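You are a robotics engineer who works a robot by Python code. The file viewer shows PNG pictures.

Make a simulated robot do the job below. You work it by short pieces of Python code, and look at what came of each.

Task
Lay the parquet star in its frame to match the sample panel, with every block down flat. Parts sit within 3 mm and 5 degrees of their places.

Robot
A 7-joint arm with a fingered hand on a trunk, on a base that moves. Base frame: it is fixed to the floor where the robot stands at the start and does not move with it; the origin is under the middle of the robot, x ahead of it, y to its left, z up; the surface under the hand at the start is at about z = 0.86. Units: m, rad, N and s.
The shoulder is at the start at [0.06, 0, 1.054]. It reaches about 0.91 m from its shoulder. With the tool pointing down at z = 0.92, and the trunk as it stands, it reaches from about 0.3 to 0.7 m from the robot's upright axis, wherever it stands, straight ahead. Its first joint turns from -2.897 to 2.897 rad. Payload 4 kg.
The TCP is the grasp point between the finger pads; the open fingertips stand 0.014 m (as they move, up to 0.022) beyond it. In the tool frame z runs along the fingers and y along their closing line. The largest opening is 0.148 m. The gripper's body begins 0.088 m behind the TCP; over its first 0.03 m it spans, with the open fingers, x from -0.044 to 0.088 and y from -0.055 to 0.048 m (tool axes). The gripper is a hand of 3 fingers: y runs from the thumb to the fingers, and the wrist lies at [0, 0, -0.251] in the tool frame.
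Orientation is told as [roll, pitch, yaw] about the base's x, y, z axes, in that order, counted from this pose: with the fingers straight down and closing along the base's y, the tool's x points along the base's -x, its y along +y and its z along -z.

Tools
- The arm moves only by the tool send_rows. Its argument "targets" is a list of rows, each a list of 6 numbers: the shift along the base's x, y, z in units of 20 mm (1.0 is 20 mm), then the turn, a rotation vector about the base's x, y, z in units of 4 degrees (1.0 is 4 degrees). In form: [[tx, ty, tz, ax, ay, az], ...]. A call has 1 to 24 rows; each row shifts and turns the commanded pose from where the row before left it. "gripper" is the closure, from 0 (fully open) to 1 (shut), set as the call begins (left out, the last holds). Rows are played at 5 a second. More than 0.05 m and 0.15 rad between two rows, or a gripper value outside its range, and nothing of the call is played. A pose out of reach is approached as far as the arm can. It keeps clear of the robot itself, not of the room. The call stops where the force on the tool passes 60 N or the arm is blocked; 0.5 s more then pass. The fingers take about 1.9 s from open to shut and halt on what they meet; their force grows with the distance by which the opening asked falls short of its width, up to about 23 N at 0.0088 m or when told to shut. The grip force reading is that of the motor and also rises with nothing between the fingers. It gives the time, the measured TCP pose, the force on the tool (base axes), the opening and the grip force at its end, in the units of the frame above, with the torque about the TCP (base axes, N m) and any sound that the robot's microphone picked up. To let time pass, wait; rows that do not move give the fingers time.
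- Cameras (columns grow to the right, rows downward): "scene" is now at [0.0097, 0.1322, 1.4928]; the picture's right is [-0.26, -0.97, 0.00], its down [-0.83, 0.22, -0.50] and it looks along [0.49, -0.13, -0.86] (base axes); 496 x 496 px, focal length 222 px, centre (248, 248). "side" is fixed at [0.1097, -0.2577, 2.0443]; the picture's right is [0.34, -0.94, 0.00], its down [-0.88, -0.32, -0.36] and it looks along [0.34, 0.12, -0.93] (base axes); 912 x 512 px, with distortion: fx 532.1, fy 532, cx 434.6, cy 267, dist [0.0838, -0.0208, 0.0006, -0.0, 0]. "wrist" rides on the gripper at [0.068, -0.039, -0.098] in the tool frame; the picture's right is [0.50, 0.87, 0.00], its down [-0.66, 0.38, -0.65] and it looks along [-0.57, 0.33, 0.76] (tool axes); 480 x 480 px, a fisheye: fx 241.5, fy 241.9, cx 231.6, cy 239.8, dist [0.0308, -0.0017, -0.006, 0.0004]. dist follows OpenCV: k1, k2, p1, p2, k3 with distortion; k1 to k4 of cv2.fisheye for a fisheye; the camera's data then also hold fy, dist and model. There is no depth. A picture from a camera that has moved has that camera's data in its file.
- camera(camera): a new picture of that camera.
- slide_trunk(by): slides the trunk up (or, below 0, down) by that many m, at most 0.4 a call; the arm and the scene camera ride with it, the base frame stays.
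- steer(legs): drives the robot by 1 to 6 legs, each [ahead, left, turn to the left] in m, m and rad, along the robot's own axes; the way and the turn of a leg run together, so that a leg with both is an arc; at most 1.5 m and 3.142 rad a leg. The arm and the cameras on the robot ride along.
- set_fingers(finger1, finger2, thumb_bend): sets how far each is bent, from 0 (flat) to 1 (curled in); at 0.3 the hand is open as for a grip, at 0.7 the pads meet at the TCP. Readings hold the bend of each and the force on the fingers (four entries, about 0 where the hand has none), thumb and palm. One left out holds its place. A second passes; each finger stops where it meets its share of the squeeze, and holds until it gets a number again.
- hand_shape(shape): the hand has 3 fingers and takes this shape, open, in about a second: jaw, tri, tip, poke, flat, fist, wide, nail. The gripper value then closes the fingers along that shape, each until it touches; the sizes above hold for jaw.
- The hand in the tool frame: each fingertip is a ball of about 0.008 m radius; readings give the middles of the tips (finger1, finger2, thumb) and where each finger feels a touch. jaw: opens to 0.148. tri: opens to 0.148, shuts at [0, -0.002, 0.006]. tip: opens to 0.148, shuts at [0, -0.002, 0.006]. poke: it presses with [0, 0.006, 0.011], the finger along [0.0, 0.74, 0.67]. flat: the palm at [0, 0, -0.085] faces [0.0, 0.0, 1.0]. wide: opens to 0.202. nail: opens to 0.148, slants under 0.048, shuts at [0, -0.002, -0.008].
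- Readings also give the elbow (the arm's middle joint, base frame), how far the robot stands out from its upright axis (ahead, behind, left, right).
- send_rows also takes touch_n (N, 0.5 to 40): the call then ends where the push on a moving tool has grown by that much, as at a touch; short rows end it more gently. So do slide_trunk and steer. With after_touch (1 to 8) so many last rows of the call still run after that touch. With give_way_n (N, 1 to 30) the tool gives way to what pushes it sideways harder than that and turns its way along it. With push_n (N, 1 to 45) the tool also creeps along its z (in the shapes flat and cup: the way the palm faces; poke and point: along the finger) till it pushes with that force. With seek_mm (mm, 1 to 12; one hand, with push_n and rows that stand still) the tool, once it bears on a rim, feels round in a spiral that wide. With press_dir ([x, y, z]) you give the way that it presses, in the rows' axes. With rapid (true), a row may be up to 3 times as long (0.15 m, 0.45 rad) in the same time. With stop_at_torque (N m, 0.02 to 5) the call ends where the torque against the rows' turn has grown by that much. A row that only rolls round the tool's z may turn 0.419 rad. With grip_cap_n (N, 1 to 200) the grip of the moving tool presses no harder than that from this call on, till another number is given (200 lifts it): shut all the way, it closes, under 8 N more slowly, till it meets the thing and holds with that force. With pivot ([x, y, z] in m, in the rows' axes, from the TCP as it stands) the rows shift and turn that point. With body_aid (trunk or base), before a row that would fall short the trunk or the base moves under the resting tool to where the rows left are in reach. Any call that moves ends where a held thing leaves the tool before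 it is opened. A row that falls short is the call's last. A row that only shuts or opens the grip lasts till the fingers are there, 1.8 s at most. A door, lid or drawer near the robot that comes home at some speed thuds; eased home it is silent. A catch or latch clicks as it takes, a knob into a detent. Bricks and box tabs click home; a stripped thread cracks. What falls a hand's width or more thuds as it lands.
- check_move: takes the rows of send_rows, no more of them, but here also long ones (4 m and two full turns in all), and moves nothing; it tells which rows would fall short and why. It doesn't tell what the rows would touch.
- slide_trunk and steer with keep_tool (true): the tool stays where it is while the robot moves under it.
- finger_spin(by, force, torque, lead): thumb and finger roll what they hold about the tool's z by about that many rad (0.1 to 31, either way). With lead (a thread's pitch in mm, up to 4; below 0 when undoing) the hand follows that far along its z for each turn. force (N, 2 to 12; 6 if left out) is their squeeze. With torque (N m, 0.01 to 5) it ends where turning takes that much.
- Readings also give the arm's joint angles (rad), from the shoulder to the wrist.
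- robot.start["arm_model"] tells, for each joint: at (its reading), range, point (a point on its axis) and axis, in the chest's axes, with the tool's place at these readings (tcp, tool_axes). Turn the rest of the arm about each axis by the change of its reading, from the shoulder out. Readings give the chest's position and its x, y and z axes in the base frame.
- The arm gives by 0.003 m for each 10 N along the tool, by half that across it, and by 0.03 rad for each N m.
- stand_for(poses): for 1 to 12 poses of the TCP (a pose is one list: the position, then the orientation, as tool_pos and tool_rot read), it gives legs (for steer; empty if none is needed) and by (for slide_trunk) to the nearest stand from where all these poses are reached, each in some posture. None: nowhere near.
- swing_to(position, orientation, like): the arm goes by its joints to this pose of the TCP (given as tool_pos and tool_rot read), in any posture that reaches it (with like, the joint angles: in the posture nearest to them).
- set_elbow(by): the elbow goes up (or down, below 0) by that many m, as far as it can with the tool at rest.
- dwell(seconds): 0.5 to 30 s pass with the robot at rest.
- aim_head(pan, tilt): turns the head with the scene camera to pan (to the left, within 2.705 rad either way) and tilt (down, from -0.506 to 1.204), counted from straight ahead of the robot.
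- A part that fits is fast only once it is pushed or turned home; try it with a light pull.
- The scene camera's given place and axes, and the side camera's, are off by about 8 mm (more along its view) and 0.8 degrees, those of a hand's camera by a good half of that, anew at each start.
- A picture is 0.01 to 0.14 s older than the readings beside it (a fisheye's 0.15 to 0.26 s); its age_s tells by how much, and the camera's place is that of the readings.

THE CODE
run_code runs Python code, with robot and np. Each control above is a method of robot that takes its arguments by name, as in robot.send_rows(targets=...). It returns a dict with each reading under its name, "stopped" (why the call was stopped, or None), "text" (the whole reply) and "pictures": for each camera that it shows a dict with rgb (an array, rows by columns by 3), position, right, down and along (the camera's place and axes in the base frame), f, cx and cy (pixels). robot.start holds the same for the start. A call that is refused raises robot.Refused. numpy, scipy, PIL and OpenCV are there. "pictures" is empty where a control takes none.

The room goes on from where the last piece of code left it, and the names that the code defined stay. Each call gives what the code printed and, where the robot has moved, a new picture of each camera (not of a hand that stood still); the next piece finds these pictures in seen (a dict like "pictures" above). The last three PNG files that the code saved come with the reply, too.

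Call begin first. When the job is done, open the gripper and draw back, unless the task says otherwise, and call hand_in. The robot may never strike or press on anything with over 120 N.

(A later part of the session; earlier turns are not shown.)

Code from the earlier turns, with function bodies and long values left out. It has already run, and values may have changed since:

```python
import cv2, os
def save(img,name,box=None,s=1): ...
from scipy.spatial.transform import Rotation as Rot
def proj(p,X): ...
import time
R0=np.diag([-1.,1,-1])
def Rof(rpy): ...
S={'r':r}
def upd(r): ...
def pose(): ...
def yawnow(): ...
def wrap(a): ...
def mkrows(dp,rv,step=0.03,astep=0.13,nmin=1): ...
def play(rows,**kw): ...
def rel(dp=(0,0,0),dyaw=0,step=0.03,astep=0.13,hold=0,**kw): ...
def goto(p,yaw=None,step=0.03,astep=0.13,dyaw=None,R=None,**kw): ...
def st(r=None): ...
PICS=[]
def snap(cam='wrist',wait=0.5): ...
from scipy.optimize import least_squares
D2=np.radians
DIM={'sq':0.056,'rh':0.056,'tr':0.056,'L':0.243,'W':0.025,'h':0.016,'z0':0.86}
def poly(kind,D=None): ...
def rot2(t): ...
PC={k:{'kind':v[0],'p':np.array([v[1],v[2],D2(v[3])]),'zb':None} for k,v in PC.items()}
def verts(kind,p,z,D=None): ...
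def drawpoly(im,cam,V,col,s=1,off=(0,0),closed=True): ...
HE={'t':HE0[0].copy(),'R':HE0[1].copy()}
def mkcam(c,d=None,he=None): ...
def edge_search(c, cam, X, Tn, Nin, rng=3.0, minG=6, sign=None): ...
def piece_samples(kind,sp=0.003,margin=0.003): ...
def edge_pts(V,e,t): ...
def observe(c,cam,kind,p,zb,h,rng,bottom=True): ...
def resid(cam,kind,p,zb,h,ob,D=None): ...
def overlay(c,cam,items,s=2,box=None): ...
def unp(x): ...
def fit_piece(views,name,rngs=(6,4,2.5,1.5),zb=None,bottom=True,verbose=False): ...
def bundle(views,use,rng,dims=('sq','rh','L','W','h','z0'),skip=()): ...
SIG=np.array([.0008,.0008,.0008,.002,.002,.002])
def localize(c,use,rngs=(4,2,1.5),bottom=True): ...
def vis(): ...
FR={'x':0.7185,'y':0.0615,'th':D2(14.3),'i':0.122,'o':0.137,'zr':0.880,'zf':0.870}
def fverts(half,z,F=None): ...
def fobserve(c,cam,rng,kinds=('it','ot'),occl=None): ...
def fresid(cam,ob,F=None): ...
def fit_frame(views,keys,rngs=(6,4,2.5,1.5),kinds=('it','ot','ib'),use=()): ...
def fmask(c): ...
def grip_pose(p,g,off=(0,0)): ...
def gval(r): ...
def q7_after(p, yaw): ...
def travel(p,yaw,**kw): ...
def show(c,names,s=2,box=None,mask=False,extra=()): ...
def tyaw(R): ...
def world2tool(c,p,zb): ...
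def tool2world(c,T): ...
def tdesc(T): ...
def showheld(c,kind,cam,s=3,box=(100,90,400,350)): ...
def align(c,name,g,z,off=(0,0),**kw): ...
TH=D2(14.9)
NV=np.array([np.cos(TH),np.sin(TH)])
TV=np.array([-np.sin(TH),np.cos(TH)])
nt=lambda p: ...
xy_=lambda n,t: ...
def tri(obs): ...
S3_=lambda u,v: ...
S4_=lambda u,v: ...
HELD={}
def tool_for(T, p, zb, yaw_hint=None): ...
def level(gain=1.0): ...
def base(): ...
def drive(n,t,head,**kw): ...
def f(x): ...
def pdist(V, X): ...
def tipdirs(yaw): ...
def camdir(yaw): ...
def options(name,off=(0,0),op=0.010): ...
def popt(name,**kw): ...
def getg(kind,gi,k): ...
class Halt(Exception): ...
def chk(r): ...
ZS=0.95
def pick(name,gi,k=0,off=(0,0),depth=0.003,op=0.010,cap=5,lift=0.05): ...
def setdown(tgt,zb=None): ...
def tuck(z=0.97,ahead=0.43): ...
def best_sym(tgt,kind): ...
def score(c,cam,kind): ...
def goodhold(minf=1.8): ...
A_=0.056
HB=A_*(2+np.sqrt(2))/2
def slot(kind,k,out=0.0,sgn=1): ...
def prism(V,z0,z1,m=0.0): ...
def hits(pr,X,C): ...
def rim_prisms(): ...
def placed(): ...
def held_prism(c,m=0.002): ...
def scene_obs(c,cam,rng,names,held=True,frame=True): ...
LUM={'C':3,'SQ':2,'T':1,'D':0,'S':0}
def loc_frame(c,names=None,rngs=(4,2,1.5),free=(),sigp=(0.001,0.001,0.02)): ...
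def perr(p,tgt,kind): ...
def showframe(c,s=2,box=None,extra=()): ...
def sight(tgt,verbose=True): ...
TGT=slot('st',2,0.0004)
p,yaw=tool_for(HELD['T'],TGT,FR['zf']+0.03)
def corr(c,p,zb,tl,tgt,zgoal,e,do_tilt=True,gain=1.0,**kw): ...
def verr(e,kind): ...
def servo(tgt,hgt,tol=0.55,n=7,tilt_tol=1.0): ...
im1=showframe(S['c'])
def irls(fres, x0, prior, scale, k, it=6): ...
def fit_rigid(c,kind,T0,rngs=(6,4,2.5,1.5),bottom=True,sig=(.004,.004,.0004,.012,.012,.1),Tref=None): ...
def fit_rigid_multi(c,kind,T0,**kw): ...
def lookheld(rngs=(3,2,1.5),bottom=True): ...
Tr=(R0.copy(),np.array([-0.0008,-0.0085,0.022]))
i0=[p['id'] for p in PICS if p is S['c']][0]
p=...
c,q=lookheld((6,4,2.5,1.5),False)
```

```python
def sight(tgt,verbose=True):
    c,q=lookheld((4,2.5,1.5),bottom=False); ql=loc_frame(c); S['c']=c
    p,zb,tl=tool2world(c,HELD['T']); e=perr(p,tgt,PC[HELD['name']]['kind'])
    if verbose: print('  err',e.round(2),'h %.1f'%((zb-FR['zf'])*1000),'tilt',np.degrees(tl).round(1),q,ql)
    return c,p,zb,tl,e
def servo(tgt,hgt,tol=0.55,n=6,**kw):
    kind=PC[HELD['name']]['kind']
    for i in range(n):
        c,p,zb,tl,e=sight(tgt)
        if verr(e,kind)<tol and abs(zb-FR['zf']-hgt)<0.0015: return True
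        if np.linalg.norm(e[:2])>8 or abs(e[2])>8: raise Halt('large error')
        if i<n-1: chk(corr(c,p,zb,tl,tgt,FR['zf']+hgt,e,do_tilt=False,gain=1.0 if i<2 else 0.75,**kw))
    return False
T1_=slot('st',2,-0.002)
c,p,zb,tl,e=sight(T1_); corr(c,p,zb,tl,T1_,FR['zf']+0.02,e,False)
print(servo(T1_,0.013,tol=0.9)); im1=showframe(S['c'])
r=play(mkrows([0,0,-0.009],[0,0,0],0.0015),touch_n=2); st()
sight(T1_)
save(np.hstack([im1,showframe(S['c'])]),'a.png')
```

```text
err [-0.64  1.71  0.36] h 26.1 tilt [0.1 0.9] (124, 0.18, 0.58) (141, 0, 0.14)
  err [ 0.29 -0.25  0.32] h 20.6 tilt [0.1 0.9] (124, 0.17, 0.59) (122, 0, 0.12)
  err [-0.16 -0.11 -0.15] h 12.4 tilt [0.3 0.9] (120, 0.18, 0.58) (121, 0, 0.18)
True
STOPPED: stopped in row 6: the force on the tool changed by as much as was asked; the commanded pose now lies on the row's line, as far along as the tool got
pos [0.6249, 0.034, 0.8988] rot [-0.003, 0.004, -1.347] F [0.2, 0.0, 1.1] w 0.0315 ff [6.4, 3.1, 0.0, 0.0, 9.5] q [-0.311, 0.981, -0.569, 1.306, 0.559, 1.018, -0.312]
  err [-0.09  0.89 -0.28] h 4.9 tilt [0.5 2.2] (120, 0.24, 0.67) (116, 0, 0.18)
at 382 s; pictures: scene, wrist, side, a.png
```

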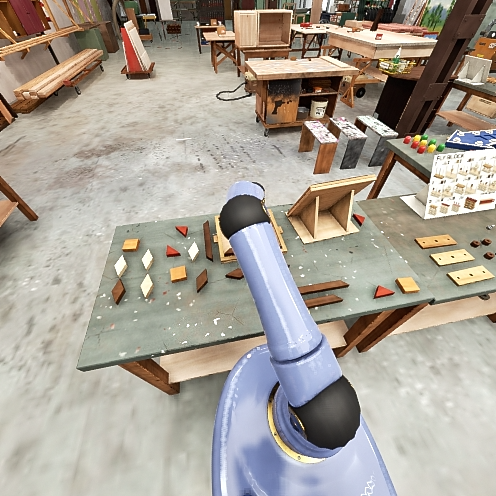

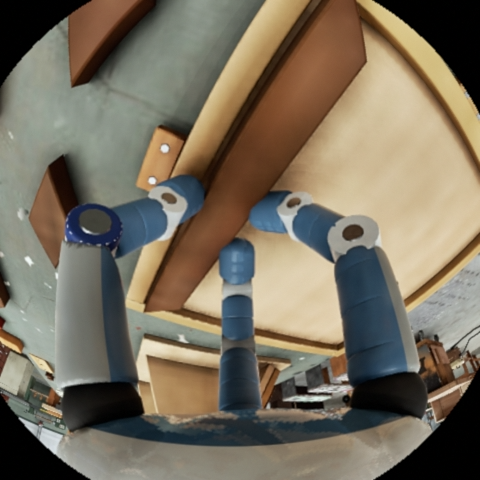

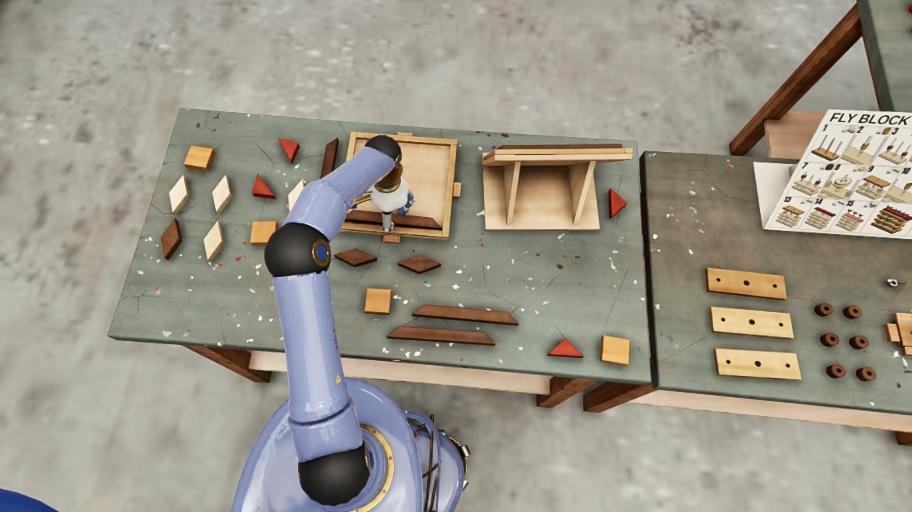

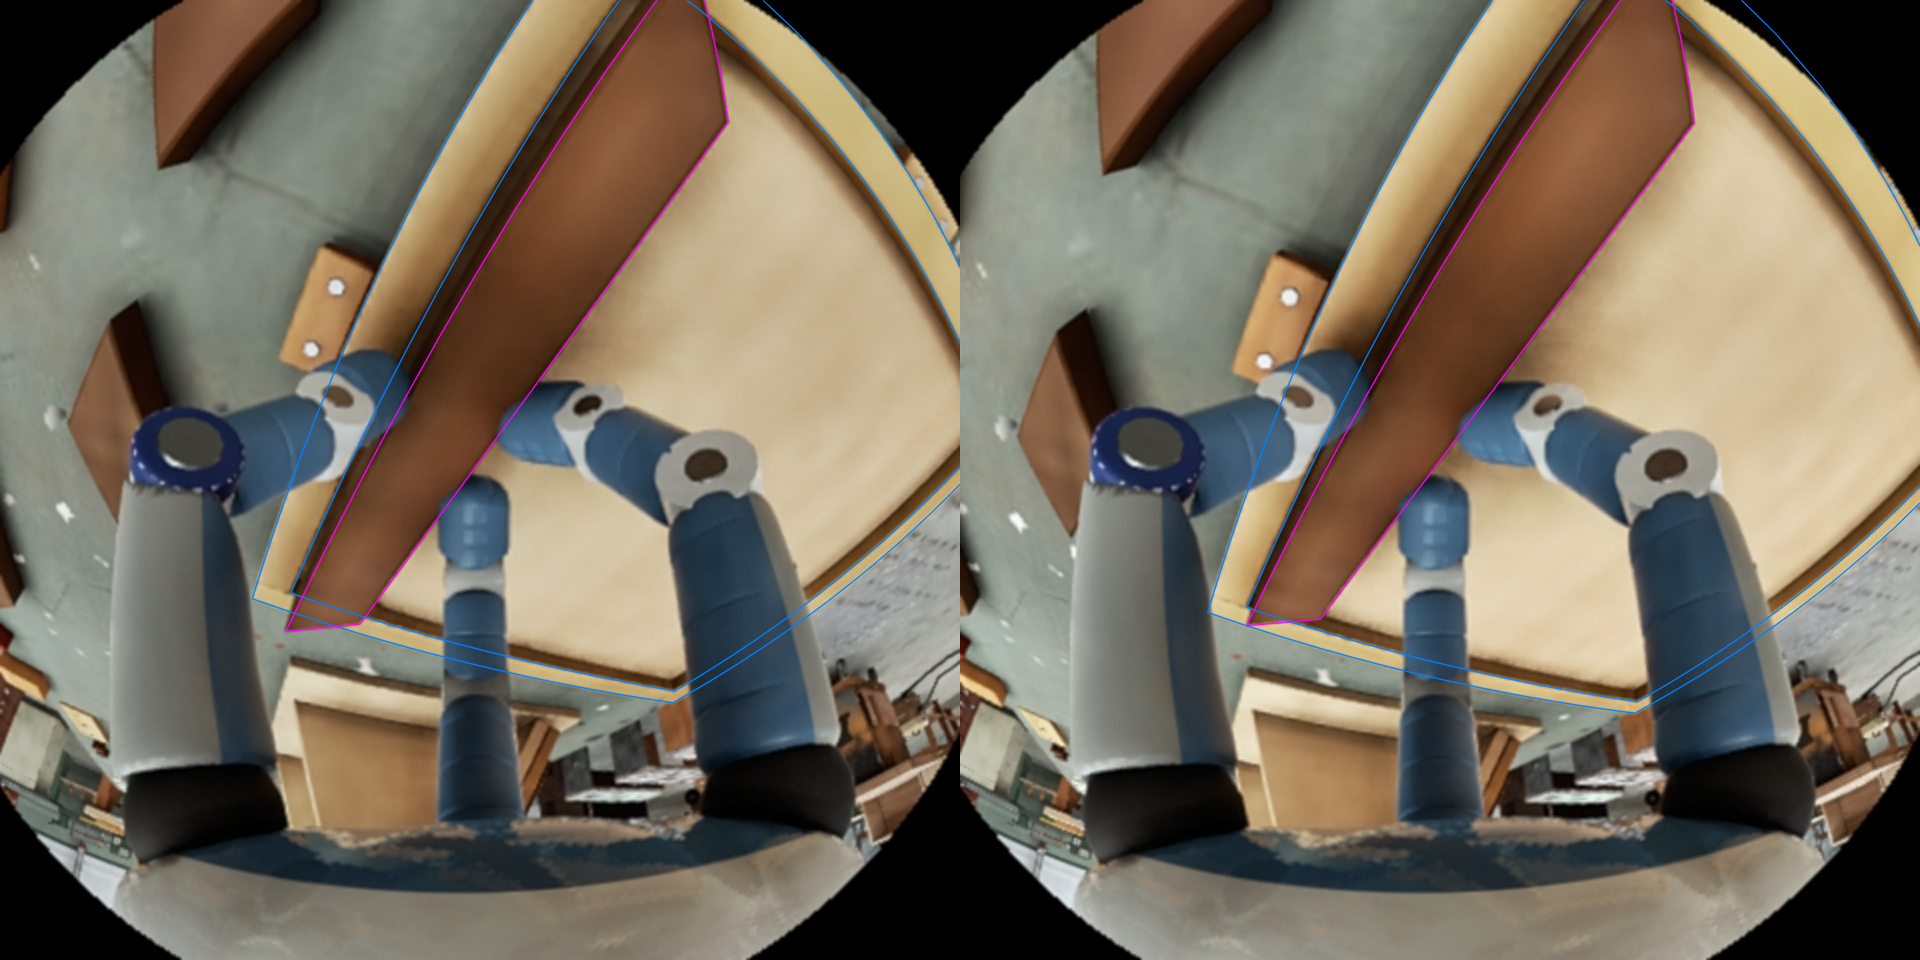

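```python
rel([0,0,0.001]); rel(np.r_[-TV*0.0018,0],step=0.001,touch_n=2); sight(T1_); st()
r=play(mkrows([0,0,-0.006],[0,0,0],0.001),touch_n=2); st()
sight(T1_); print(tdesc(HELD['T']))
save(showframe(S['c']),'a.png')
```

```text
err [-0.25 -1.04 -0.24] h 6.1 tilt [0.5 1.7] (118, 0.21, 0.64) (113, 0, 0.18)
pos [0.625, 0.0332, 0.9003] rot [-0.003, 0.004, -1.347] F [-0.24, 1.34, -0.55] w 0.0315 ff [6.3, 3.1, 0.0, 0.1, 9.2] q [-0.309, 0.977, -0.569, 1.307, 0.559, 1.018, -0.316]
STOPPED: stopped in row 6: the force on the tool changed by as much as was asked; the commanded pose now lies on the row's line, as far along as the tool got
pos [0.6251, 0.0345, 0.8976] rot [-0.003, 0.004, -1.347] F [-0.4, -0.5, -0.1] w 0.0315 ff [6.1, 3.2, 0.1, 0.1, 9.3] q [-0.309, 0.983, -0.567, 1.309, 0.559, 1.011, -0.314]
  err [-0.5  -0.86 -0.22] h 2.8 tilt [0.6 1.3] (117, 0.2, 0.71) (107, 0, 0.19)
in hand t=[-1.1 -9.7 21.5] rpy=[0.8 1.1 1.9]
at 386 s; pictures: scene, wrist, side, a.png
```

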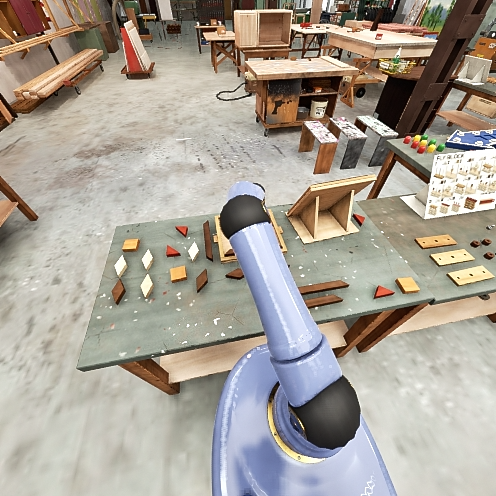

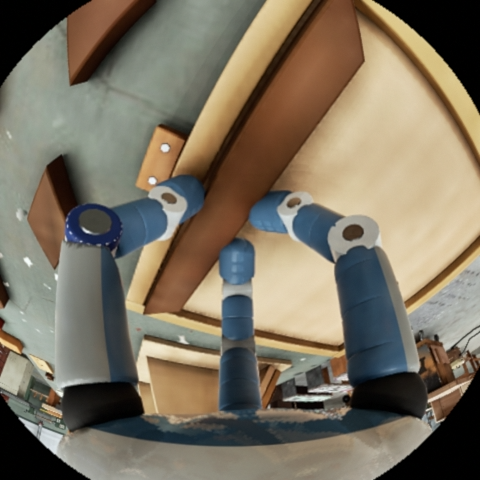

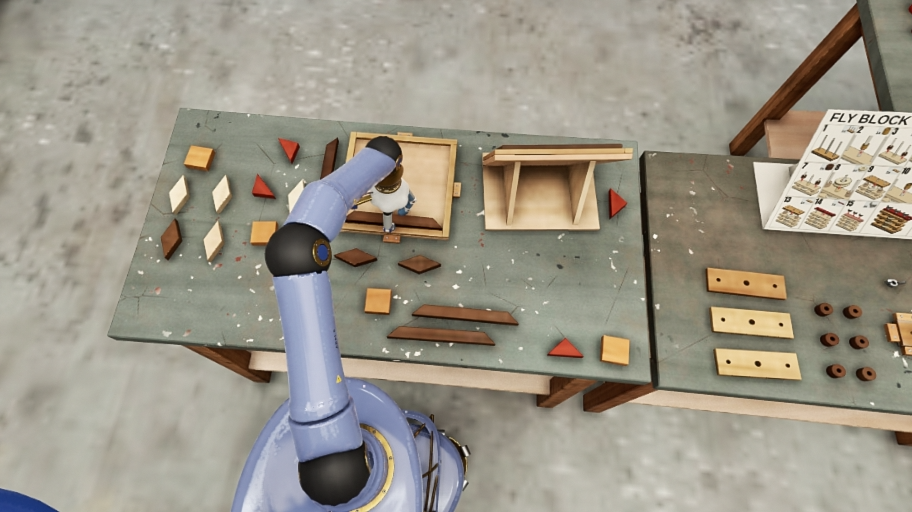

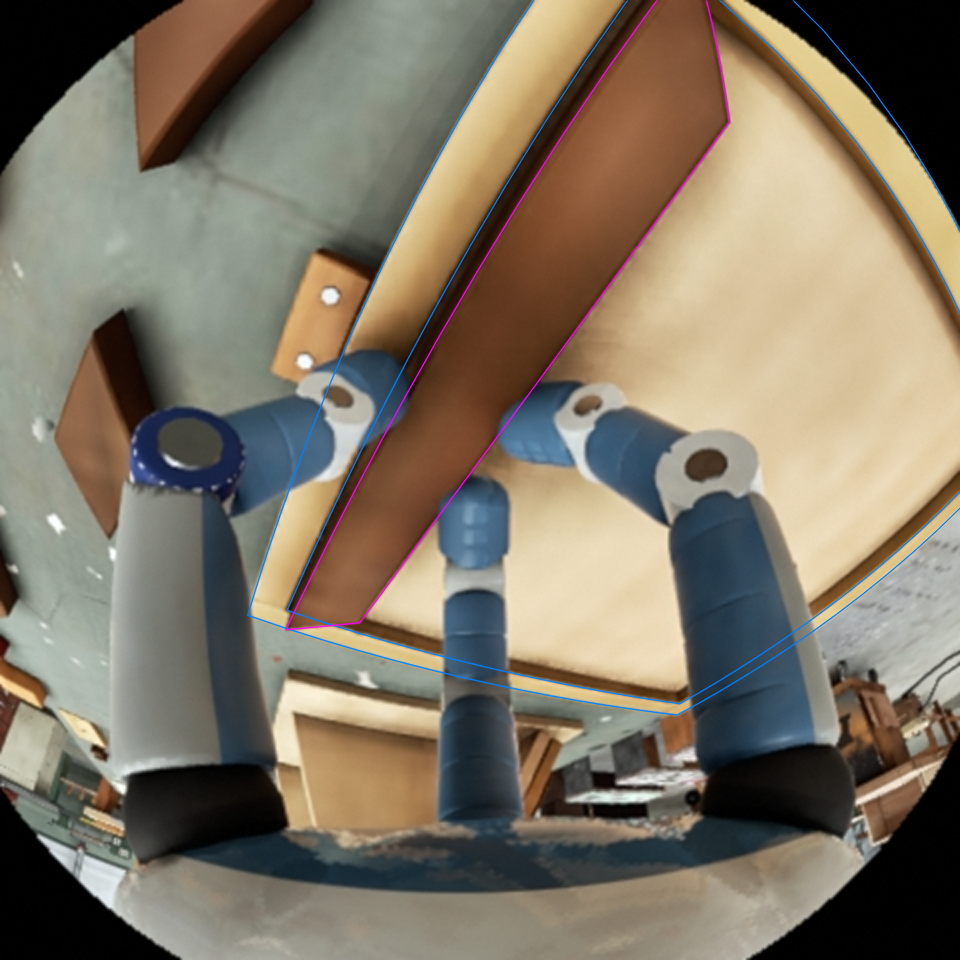

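```python
r=play(mkrows([0,0,-0.003],[0,0,0],0.001),touch_n=3); upd(robot.dwell(seconds=0.5)); st()
sight(TGT); 
rel([0,0,0.0008]); print(servo(TGT,0.001,tol=0.6,n=4,touch_n=3)); st()
def release(op=0.005,up=0.05):
    name=HELD['name']; c=S['c']; pw,zb,tl=tool2world(c,HELD['T'])
    play([[0]*6]*2,gripper=gval(HELD['g'][2]+op)); upd(robot.dwell(seconds=0.5)); HELD.clear()
    PC[name]['p']=pw; PC[name]['zb']=FR['zf']
    chk(rel([0,0,up],step=0.01)); return name,pw
def inspect(name,tgt):
    c=snap(); S['c']=c; loc_frame(c,[n for n in placed() if n!=name]); p0=PC[name]['p'].copy()
    q=loc_frame(c,free=[name],rngs=(4,2.5,1.5),sigp=(.002,.002,.05))
    T,q2,cm=fit_rigid(c,PC[name]['kind'],world2tool(c,PC[name]['p'],FR['zf']),rngs=(2.5,1.5),bottom=False,sig=(.004,.004,.003,.05,.05,.1)); p,zb,tl=tool2world(c,T)
    print(' ',name,'lies at',perr(PC[name]['p'],tgt,PC[name]['kind']).round(2),'free fit: h %.1f'%((zb-FR['zf'])*1000),'tilt',np.degrees(tl).round(1),q,q2)
    PC[name]['tgt']=tgt; return c
release(); c=inspect('S1',slot('st',2)); save(showframe(c),'a.png')
```

```text
STOPPED: stopped in row 3: the force on the tool changed by as much as was asked; the commanded pose now lies on the row's line, as far along as the tool got
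pos [0.625, 0.0346, 0.8974] rot [-0.005, 0.004, -1.347] F [0.27, -0.19, 0.91] w 0.0316 ff [6.2, 3.4, 0.1, 0.1, 11.1] q [-0.307, 0.984, -0.565, 1.307, 0.557, 1.012, -0.314]
  err [ 1.9  -0.86 -0.24] h 2.7 tilt [0.5 1.3] (117, 0.18, 0.71) (107, 0, 0.19)
  err [ 2.05 -0.67 -0.22] h 3.1 tilt [0.6 1.4] (117, 0.18, 0.66) (110, 0, 0.2)
STOPPED: stopped in row 1: the force on the tool changed by as much as was asked; the commanded pose now lies on the row's line, as far along as the tool got
Traceback (most recent call last):
  File "code35", line 4, in <module>
    rel([0,0,0.0008]); print(servo(TGT,0.001,tol=0.6,n=4,touch_n=3)); st()
                             ~~~~~^^^^^^^^^^^^^^^^^^^^^^^^^^^^^^^^^
  File "code33", line 13, in servo
    if i<n-1: chk(corr(c,p,zb,tl,tgt,FR['zf']+hgt,e,do_tilt=False,gain=1.0 if i<2 else 0.75,**kw))
              ~~~^^^^^^^^^^^^^^^^^^^^^^^^^^^^^^^^^^^^^^^^^^^^^^^^^^^^^^^^^^^^^^^^^^^^^^^^^^^^^^^^^
  File "code25", line 24, in chk
    if r.get('stopped'): raise Halt(r['stopped'])
                         ^^^^^^^^^^^^^^^^^^^^^^^^
Halt: stopped in row 1: the force on the tool changed by as much as was asked; the commanded pose now lies on the row's line, as far along as the tool got
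at 390 s; pictures: scene, wrist, side
```

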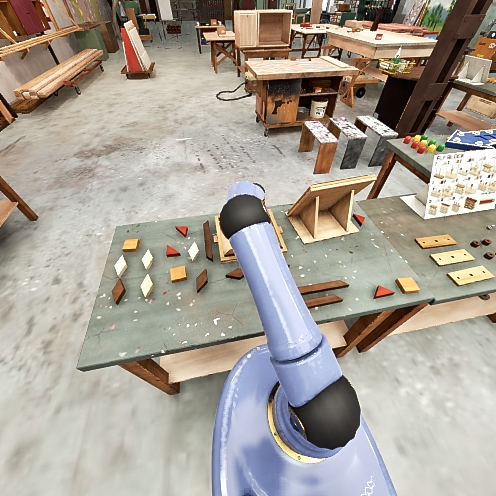

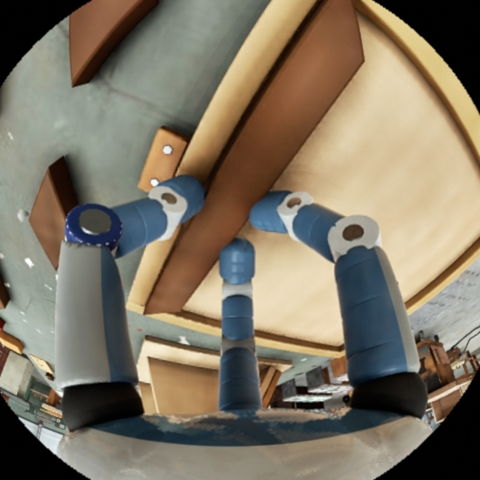

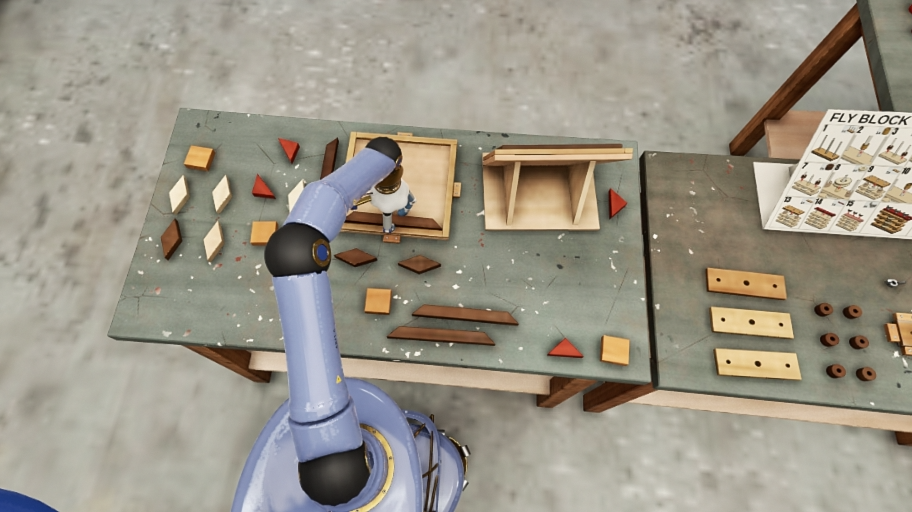

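```python
def release(op=0.005,up=0.05):
    name=HELD['name']; c=S['c']; pw,zb,tl=tool2world(c,HELD['T'])
    play([[0]*6]*2,gripper=gval(HELD['g'][2]+op)); upd(robot.dwell(seconds=0.5)); HELD.clear()
    PC[name]['p']=pw; PC[name]['zb']=FR['zf']
    chk(rel([0,0,up],step=0.01)); return name,pw
def inspect(name,tgt):
    c=snap(); S['c']=c; loc_frame(c,[n for n in placed() if n!=name]); p0=PC[name]['p'].copy()
    q=loc_frame(c,free=[name],rngs=(4,2.5,1.5),sigp=(.002,.002,.05))
    T,q2,cm=fit_rigid(c,PC[name]['kind'],world2tool(c,PC[name]['p'],FR['zf']),rngs=(2.5,1.5),bottom=False,sig=(.004,.004,.003,.05,.05,.1)); p,zb,tl=tool2world(c,T)
    print(' ',name,'lies at',perr(PC[name]['p'],tgt,PC[name]['kind']).round(2),'free fit: h %.1f'%((zb-FR['zf'])*1000),'tilt',np.degrees(tl).round(1),q,q2)
    PC[name]['tgt']=tgt; return c
rel([0,0,0.0015]); print(servo(TGT,0.0038,tol=0.6,n=5)); st()
release(); c=inspect('S1',slot('st',2)); im1=showframe(c)
rel([0,0,0.05],gripper=0); rel(np.r_[NV*0.03,0],dyaw=-1.2); c=inspect('S1',slot('st',2))
save(np.hstack([im1,showframe(c)]),'a.png')
```

```text
err [ 0.61 -0.42 -0.19] h 4.0 tilt [0.6 1.5] (118, 0.19, 0.68) (116, 0, 0.19)
  err [ 0.62 -0.42 -0.2 ] h 4.0 tilt [0.6 1.5] (118, 0.19, 0.72) (116, 0, 0.19)
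  err [ 0.09 -0.12  0.12] h 3.5 tilt [0.6 1.4] (119, 0.2, 0.7) (117, 0, 0.21)
True
pos [0.6226, 0.0338, 0.8974] rot [-0.003, 0.002, -1.338] F [0.2, -0.08, -0.69] w 0.0316 ff [6.4, 3.2, 0.1, 0.1, 9.3] q [-0.311, 0.974, -0.564, 1.321, 0.555, 1.005, -0.323]
  S1 lies at [ 0.05  0.25 -0.07] free fit: h -0.1 tilt [0.1 0.1] (194, 82, 0.08) (81, 0.04)
  S1 lies at [-0.69 -0.47  0.01] free fit: h -0.3 tilt [ 0.4 -0.3] (160, 154, 0.07) (153, 0.08)
at 401 s; pictures: scene, wrist, side, a.png
```

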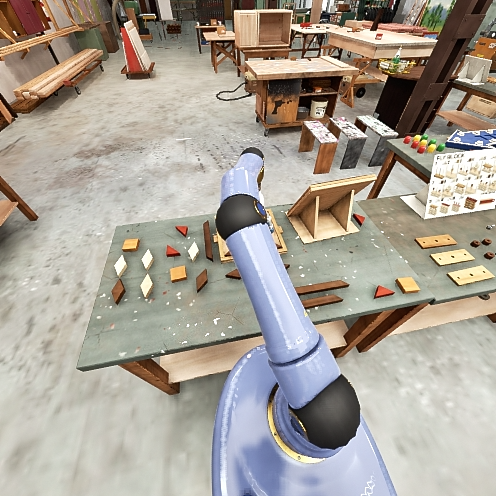

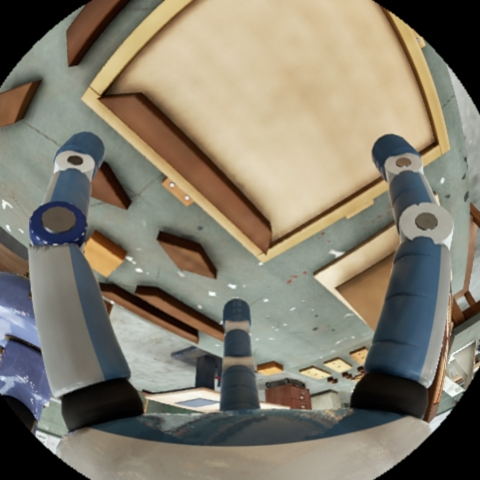

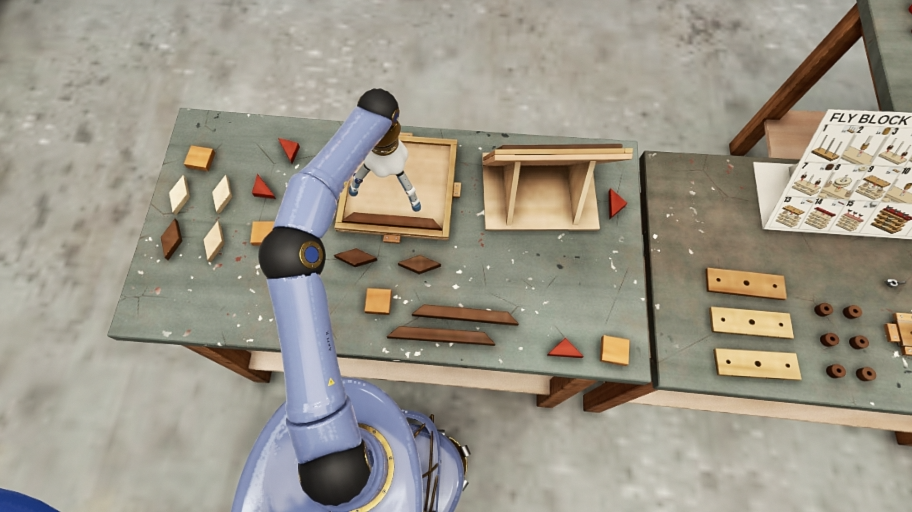

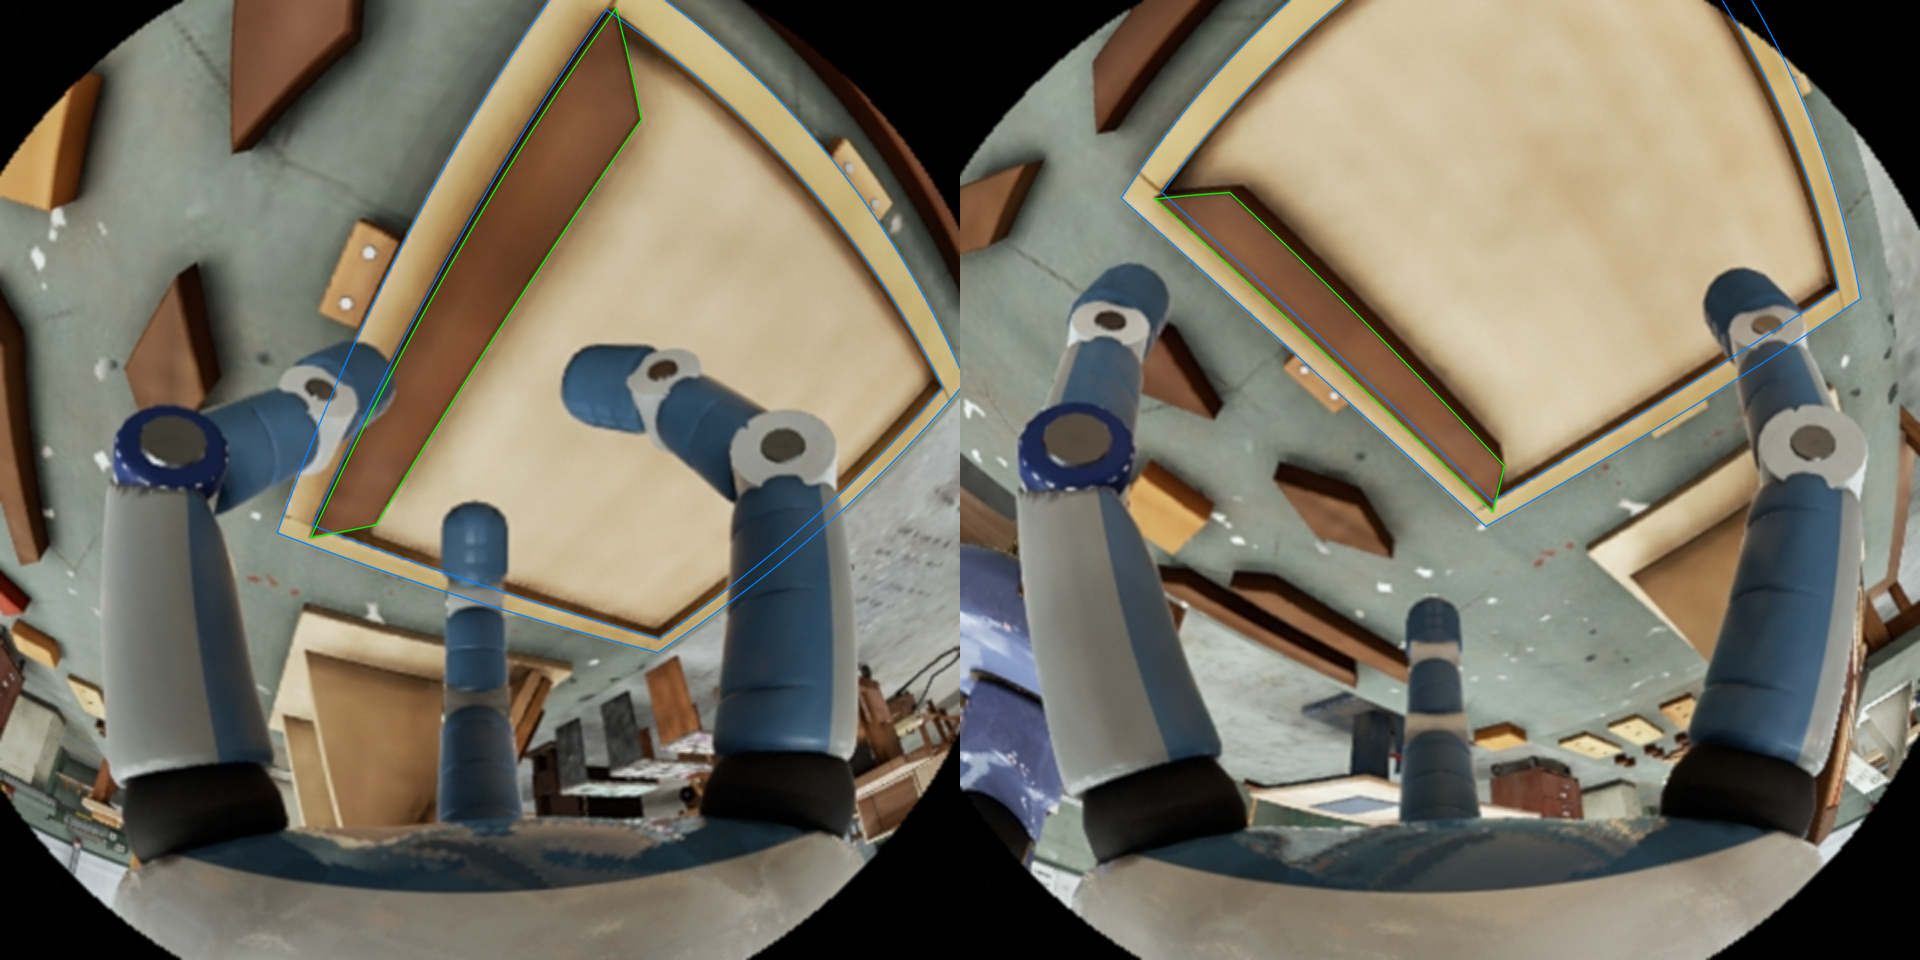

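```python
V2=[PICS[-2],PICS[-1]]
for n,t,z,cd in[(0.64,-0.10,0.95,20),(0.64,-0.13,0.95,-60),(0.62,-0.14,0.95,-130),(0.62,-0.13,0.94,160),(0.63,-0.12,0.97,100)]:
    yaw=wrap(D2(cd)+TH-np.arctan2(-0.041,-0.0623)); chk(travel(np.r_[xy_(n,t),z],yaw)); c=snap(); V2.append(c); loc_frame(c,[])
def joint(views,names,keys=(),rngs=(3,2,1.5),pw=1.0,verbose=True,sigp=(.002,.002,.05)):
    nv=len(views); nk=len(keys); P0=np.array([PC[n]['p'] for n in names]).reshape(-1,3)
    for rng in rngs:
        obs=[scene_obs(c,mkcam(c),rng,names,held=False) for c in views]
        def un(x): F=dict(FR); F.update(zip(keys,x)); return F,x[nk:nk+6*nv].reshape(-1,6),x[nk+6*nv:].reshape(-1,3)
        def fv(v,F,d,pp):
            cam=mkcam(views[v],d); fo,po=obs[v]
            return np.concatenate([fresid(cam,fo,F)]+[resid(cam,PC[n]['kind'],pp[i],F['zf'],DIM['h'],po[n]) for i,n in enumerate(names)])
        def f(x):
            F,d,pp=un(x); return np.concatenate([fv(v,F,d[v],pp) for v in range(nv)]+[(d/SIG).ravel()*pw,((pp-P0)/sigp).ravel()*0.3])
        x0=np.r_[[FR[k] for k in keys],np.ravel([c.get('d',np.zeros(6)) for c in views]),np.ravel([PC[n]['p'] for n in names])]
        # sparsity
        rows=[]
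        for v in range(nv):
            fo,po=obs[v]
            for i,m in [(None,sum(len(o[0]) for o in fo.values()))]+[(i,len(po[n][0])) for i,n in enumerate(names)]:
                r_=np.zeros((m,len(x0)),bool); r_[:,:nk]=True; r_[:,nk+6*v:nk+6*v+6]=True
                if i is not None: r_[:,nk+6*nv+3*i:nk+6*nv+3*i+3]=True
                rows.append(r_)
        sp=np.vstack(rows+[np.eye(len(x0),dtype=bool)[nk:]])
        from scipy.optimize._numdiff import approx_derivative,group_columns
        from scipy.sparse import csr_matrix
        spm=csr_matrix(sp); grp=group_columns(spm); nim=len(sp)-(len(x0)-nk); x=x0
        for it in range(3):
            r0=f(x); J=approx_derivative(f,x,method='2-point',abs_step=1e-6,f0=r0,sparsity=(spm,grp)).toarray(); dx=np.zeros(len(x))
            for _ in range(5):
                w=1/(1+((r0+J@dx)/max(0.35,rng/5))**2); w[nim:]=1; dx=-np.linalg.solve(J.T@(J*w[:,None])+1e-3*np.eye(len(x)),J.T@(w*r0))
            x=x+dx
        F,d,pp=un(x); FR.update(F)
        for v,c in enumerate(views): c['d']=d[v].copy(); c['fo'],c['po']=obs[v]
        for i,n in enumerate(names): PC[n]['p']=pp[i].copy()
        for n in placed(): PC[n]['zb']=FR['zf']
    if verbose:
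        if keys: print({k:round(float(v*1000 if k!='th' else np.degrees(v)),2) for k,v in FR.items()})
        print('  med',np.median(np.abs(f(x)[:nim])).round(3),nim,' '.join('%s%s'%(n,perr(PC[n]['p'],nominal(n),PC[n]['kind']).round(1)) for n in names))
    return d
def nominal(n): return slot(*PC[n]['slot'][:2],0,PC[n]['slot'][2])
PC['S1']['slot']=('st',2,1)
t0=time.time(); d=joint(V2,['S1'],keys=('x','y','th','i','o','zr','zf')); print((d*1000).round(1),time.time()-t0)
for c in V2:
    p0=PC['S1']['p'].copy(); loc_frame(c,free=['S1'],sigp=(.003,.003,.05)); print(perr(PC['S1']['p'],nominal('S1'),'st').round(2)); PC['S1']['p']=p0
```

```text
{'x': 719.27, 'y': 58.58, 'th': 14.86, 'i': 121.85, 'o': 137.48, 'zr': 880.89, 'zf': 873.07}
  med 0.138 2066 S1[-0.3  0.4  0. ]
[[-0.   0.2 -0.3  0.3 -0.2  0.7]
 [ 0.2 -0.4  0.7 -0.5  0.8 -0.1]
 [-0.   0.5  0.5 -1.  -0.2 -1.7]
 [ 0.7 -0.1 -0.4 -0.1 -0.3  0.3]
 [-0.5 -0.7 -0.  -0.8  0.6  1.5]
 [ 0.2  0.7 -0.1  0.8  0.  -0.6]
 [-0.5 -0.2 -0.4  0.1  0.5 -0. ]] 1.4195337295532227
[-0.17  0.32 -0.08]
[-0.39  0.16  0.01]
[-0.17 -0.05  0.16]
[-0.33  0.38  0.02]
[-0.14  0.34  0.07]
[-0.13  0.27  0.05]
[-0.36  0.68  0.09]
at 421 s; pictures: scene, wrist, side
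```

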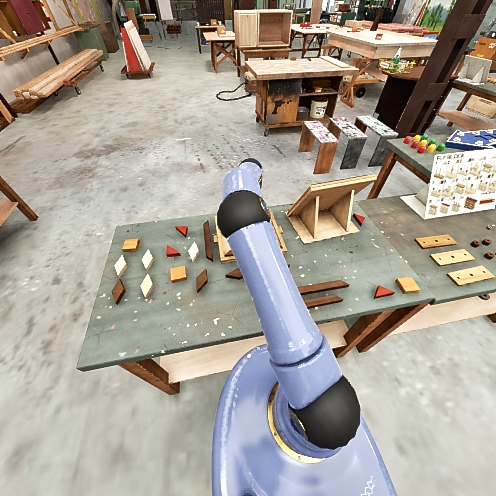

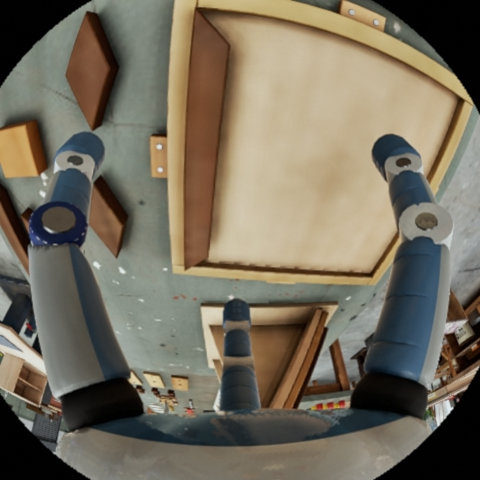

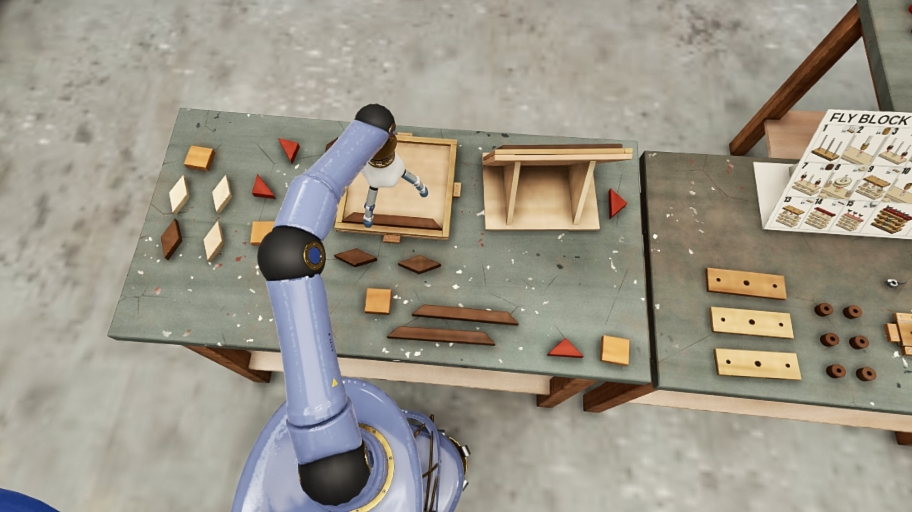

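```python
def fingers(**kw): return upd(robot.set_fingers(**kw))
GSW=(np.pi/2,(0,0.0),0.03)   # hand centre over the strip's middle line; fingers at y=+22.5 mm, 2 mm off its side
def pick_strip(name,offx=0.0,depth=0.002,lift=0.05):
    pc=PC[name]; g=GSW; off=(offx,0); zb=pc['zb'] or DIM['z0']; zt=zb+DIM['h']
    xy,yaw=grip_pose(pc['p'],g,off)
    if pose()[0][2]<ZS-0.01: chk(goto(np.r_[pose()[0][:2],ZS]))
    chk(travel(np.r_[xy,ZS],yaw,gripper=gval(0.046),grip_cap_n=7)); chk(goto(np.r_[xy,zt+0.045])); level()
    r=fingers(thumb_bend=0.57); print(r['fingertips'],r['bend'])
    c=snap(); p0=pc['p'].copy(); q=fit_piece([c],name,rngs=(8,5,3,2,1.5),verbose=True); S['c']=c
    if q[1]>0.4 or q[0]<35 or np.linalg.norm((pc['p']-p0)[:2])>0.008: raise Halt('doubtful fit')
    cam=mkcam(c); xy,yaw=grip_pose(pc['p'],g,off)
    chk(rel(np.r_[xy-cam['tp'][:2],zt+0.022-cam['tp'][2]],wrap(yaw-tyaw(cam['tR'])),step=0.012))
    chk(rel([0,0,-0.022+0.006-depth+0.001],step=0.004,touch_n=3))
    for it in range(3):
        c=snap(); S['c']=c
        T0,q,cm=fit_rigid(c,'st',world2tool(c,pc['p'],zb),rngs=(4,2.5,1.5),sig=(.003,.003,.0005,.003,.003,.1))
        p_,z_,_=tool2world(c,T0); cam=mkcam(c); xy,yaw=grip_pose(p_,g,off)
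        dp=np.r_[xy-cam['tp'][:2],z_+DIM['h']+0.006-depth-cam['tp'][2]]; dy=wrap(yaw-tyaw(cam['tR']))
        if np.linalg.norm(dp[:2])<0.0009 and abs(dp[2])<0.0006 and abs(dy)<D2(1) or it==2: break
        rel(dp,dy)
    print('  at grip: off',(dp*1000).round(1),round(np.degrees(dy),1),q,tdesc(T0))
    r=fingers(thumb_bend=0.78); upd(robot.dwell(seconds=0.6)); r=S['r']; print('  ',r['fingertips'],r['finger forces'],r['bend'],r['grip_force'])
    HELD.update(name=name,T=T0,g=g,depth=depth,off=off)
    c,q=lookheld((6,4,2.5,1.5)); S['c']=c; print('  ',tdesc(HELD['T']),q)
chk(goto(np.r_[xy_(0.45,-0.13),0.97])); chk(drive(-0.03,-0.20,TH))
pick_strip('S2',offx=0.022)
save(showheld(S['c'],'st',S['c']['cm'],2,(0,0,480,480)),'a.png')
```

```text
base n,t [-0.034 -0.202] head 14.7 clock 423.9
[[0.0387, 0.0231, 0.006], [-0.0393, 0.023, 0.0058], [0.0003, -0.0338, 0.0057]] [0.5, 0.5, 0.56]
S2 [ 389.6 -171.6] -74.1 moved [-2.   0.2] (201, 0.23)
  at grip: off [ 0.4  0.2 -0.4] 0.0 (199, 0.15) in hand t=[22.   0.5 22.5] rpy=[-0.  -0.1  0. ]
   [[0.039, 0.0252, 0.0064], [-0.0404, 0.0252, 0.0054], [0.0007, -0.0128, 0.0075]] [1.6, 2.0, 0.0, 0.0, 4.3, 0.0] [0.49, 0.49, 0.68] 4.6
  (refit, score 0.32 -> 0.62)
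   in hand t=[21.8  5.2 22.6] rpy=[-0.3 -0.   0.5] (172, 0.15, 0.62)
at 433 s; pictures: scene, wrist, side, a.png
```

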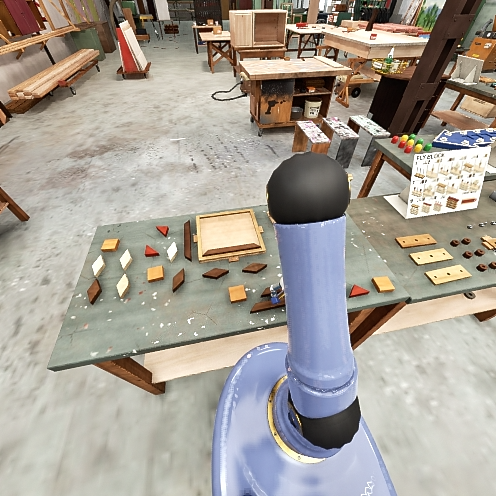

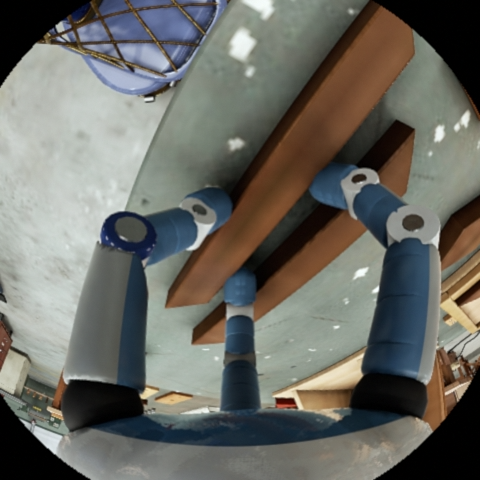

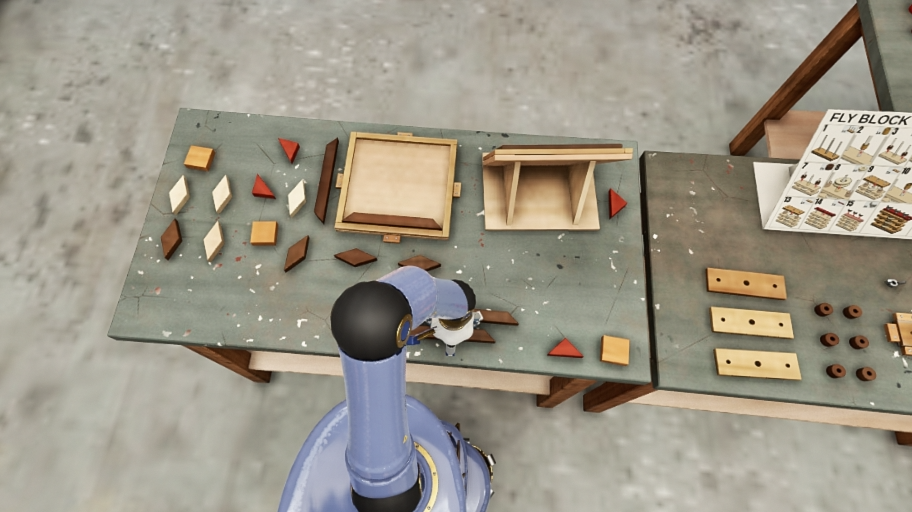

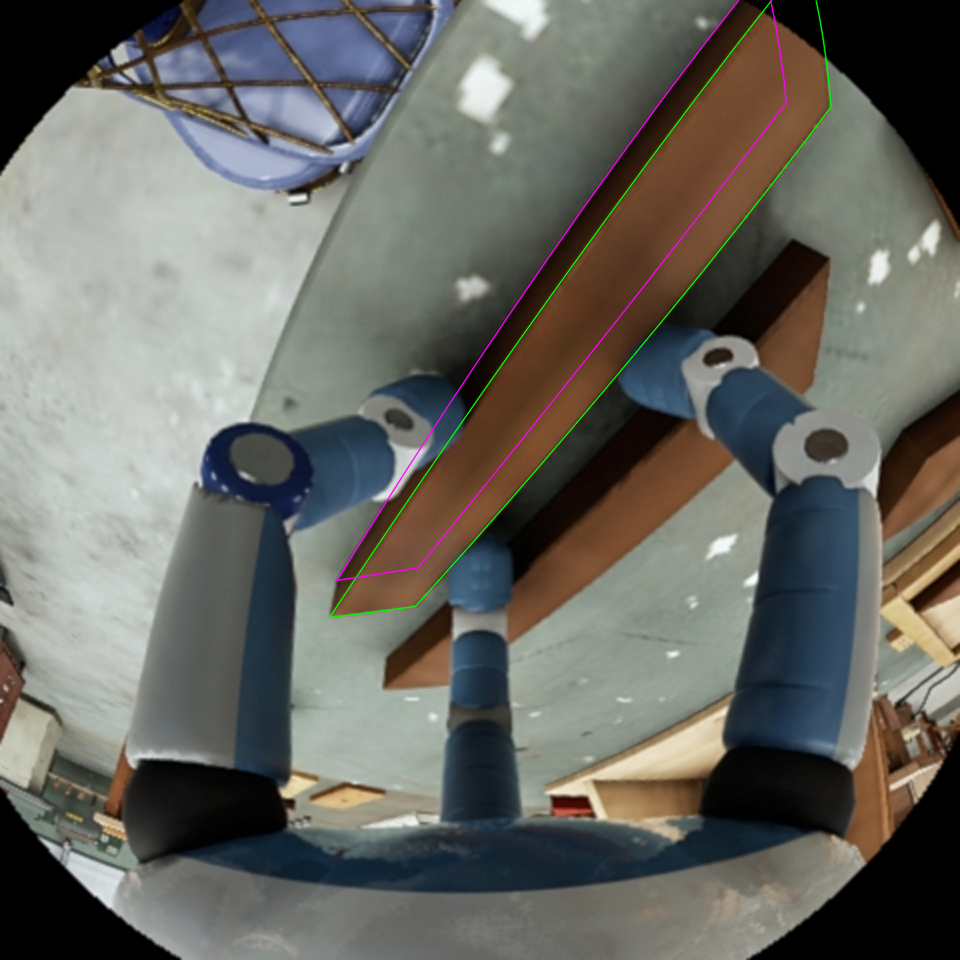

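```python
def fmask(c):
    if 'fm3' in c: return c['fm3']
    im=c['rgb'].astype(int)
    if c.get('model')!='fisheye':
        c['fm3']=np.zeros(im.shape[:2],bool); return c['fm3']
    blue=(((im[...,2]-im[...,0])>14)&((im[...,2]-im[...,1])>3)).astype(np.uint8)
    blue=cv2.morphologyEx(blue,cv2.MORPH_OPEN,np.ones((3,3),np.uint8))
    K=lambda n: cv2.getStructuringElement(cv2.MORPH_ELLIPSE,(n,n))
    m=cv2.dilate(blue,K(5))
    cam=dict(c,position=HE['t'],right=HE['R'][:,0],down=HE['R'][:,1],along=HE['R'][:,2])
    T=c['tips']; rr=np.hypot(T[:,0],T[:,1]); rs=[0.013,0.02,0.026,0.038,0.067,0.082]
    for k,px,dx,dy,bx in((2,[129,110,97,79,47,57],[199,184,171,152,97,75],[210,205,200,191,170,160],100),(0,[354,372,382,398,431,423],[293,304,320,339,389,401],[202,196,189,182,168,163],388)):
        P1=(int(np.interp(rr[k],rs,px)),int(np.interp(rr[k],[0.013,0.026],[232,223]))); D=(int(np.interp(rr[k],rs,dx)),int(np.interp(rr[k],rs,dy)))
        cv2.circle(m,P1,33,1,-1); cv2.line(m,(P1[0]+(0 if k==2 else 0),262),(bx,400),1,76); cv2.line(m,P1,D,1,44); cv2.line(m,D,(D[0]+(3 if k==2 else -3),D[1]+32),1,22)
    u=proj(cam,T[1]); cv2.line(m,(int(u[0]),int(u[1])+14),(238,410),1,38)
    m[400:]=1
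    yy,xx=np.mgrid[:480,:480]; m[np.hypot(xx-231.6,yy-239.8)>266]=1; m[:3]=1; m[:,:3]=1; m[:,-3:]=1
    c['fm3']=m>0; return c['fm3']
HELD['Tref']=HELD['T']
chk(rel([0,0,0.012],step=0.003)); c,q=lookheld(); print(tdesc(HELD['T']),q); st()
if abs(HELD['T'][1][2]-0.0226)>0.002 or q[2]<0.45: raise Halt('check')
chk(rel([0,0,0.055],step=0.012))
TGT=slot('st',1,0.0004); p,yaw=tool_for(HELD['T'],TGT,FR['zf']+0.03)
chk(goto(np.r_[xy_(0.46,-0.18),0.955],step=0.015))
chk(travel(np.r_[xy_(0.46,-0.18),0.955],yaw,astep=0.07)); chk(drive(0.0,-0.04,TH))
c,q=lookheld(); print(tdesc(HELD['T']),q); p,yaw=tool_for(HELD['T'],TGT,FR['zf']+0.03)
print(robot.check_move(targets=[list((p+[0,0,0.015]-pose()[0])/0.02)+[0,0,0]])['text'][:200])
chk(goto(p+[0,0,0.015],yaw,step=0.015)); level(); chk(goto(p,step=0.008)); st()
sight(TGT); save(showframe(S['c']),'a.png')
```

```text
in hand t=[21.5  5.3 22.9] rpy=[-0.4 -0.1  0.5] (167, 0.17, 0.57)
pos [0.3966, -0.1915, 0.8959] rot [0.0, 0.003, -1.292] F [-0.36, 0.18, -1.16] w 0.0397 ff [1.8, 1.9, 0.0, 0.1, 3.7] q [-0.222, 0.442, -0.543, 2.361, 0.534, 0.454, -0.785]
base n,t [-0.003 -0.045] head 14.8 clock 446.5
in hand t=[21.6  5.1 23. ] rpy=[-1.1 -0.6  0.5] (163, 0.21, 0.45)
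every row is in reach
fingertips at the last pose, as now bent (base frame): [[0.714, 0.15, 0.934], [0.636, 0.13, 0.934], [0.666, 0.177, 0.934]]
pos [0.6677, 0.1636, 0.9267] rot [0.002, -0.002, -2.89] F [-0.4, -0.1, -1.6] w 0.0403 ff [1.8, 1.8, 0.0, 0.0, 3.6] q [-0.347, 1.197, -0.806, 0.855, 0.766, 1.323, 1.328]
  err [-1.85  0.66  0.53] h 30.5 tilt [-1.5 -0.3] (114, 0.26, 0.6) (53, 109, 0.17)
at 452 s; pictures: scene, wrist, side, a.png
```

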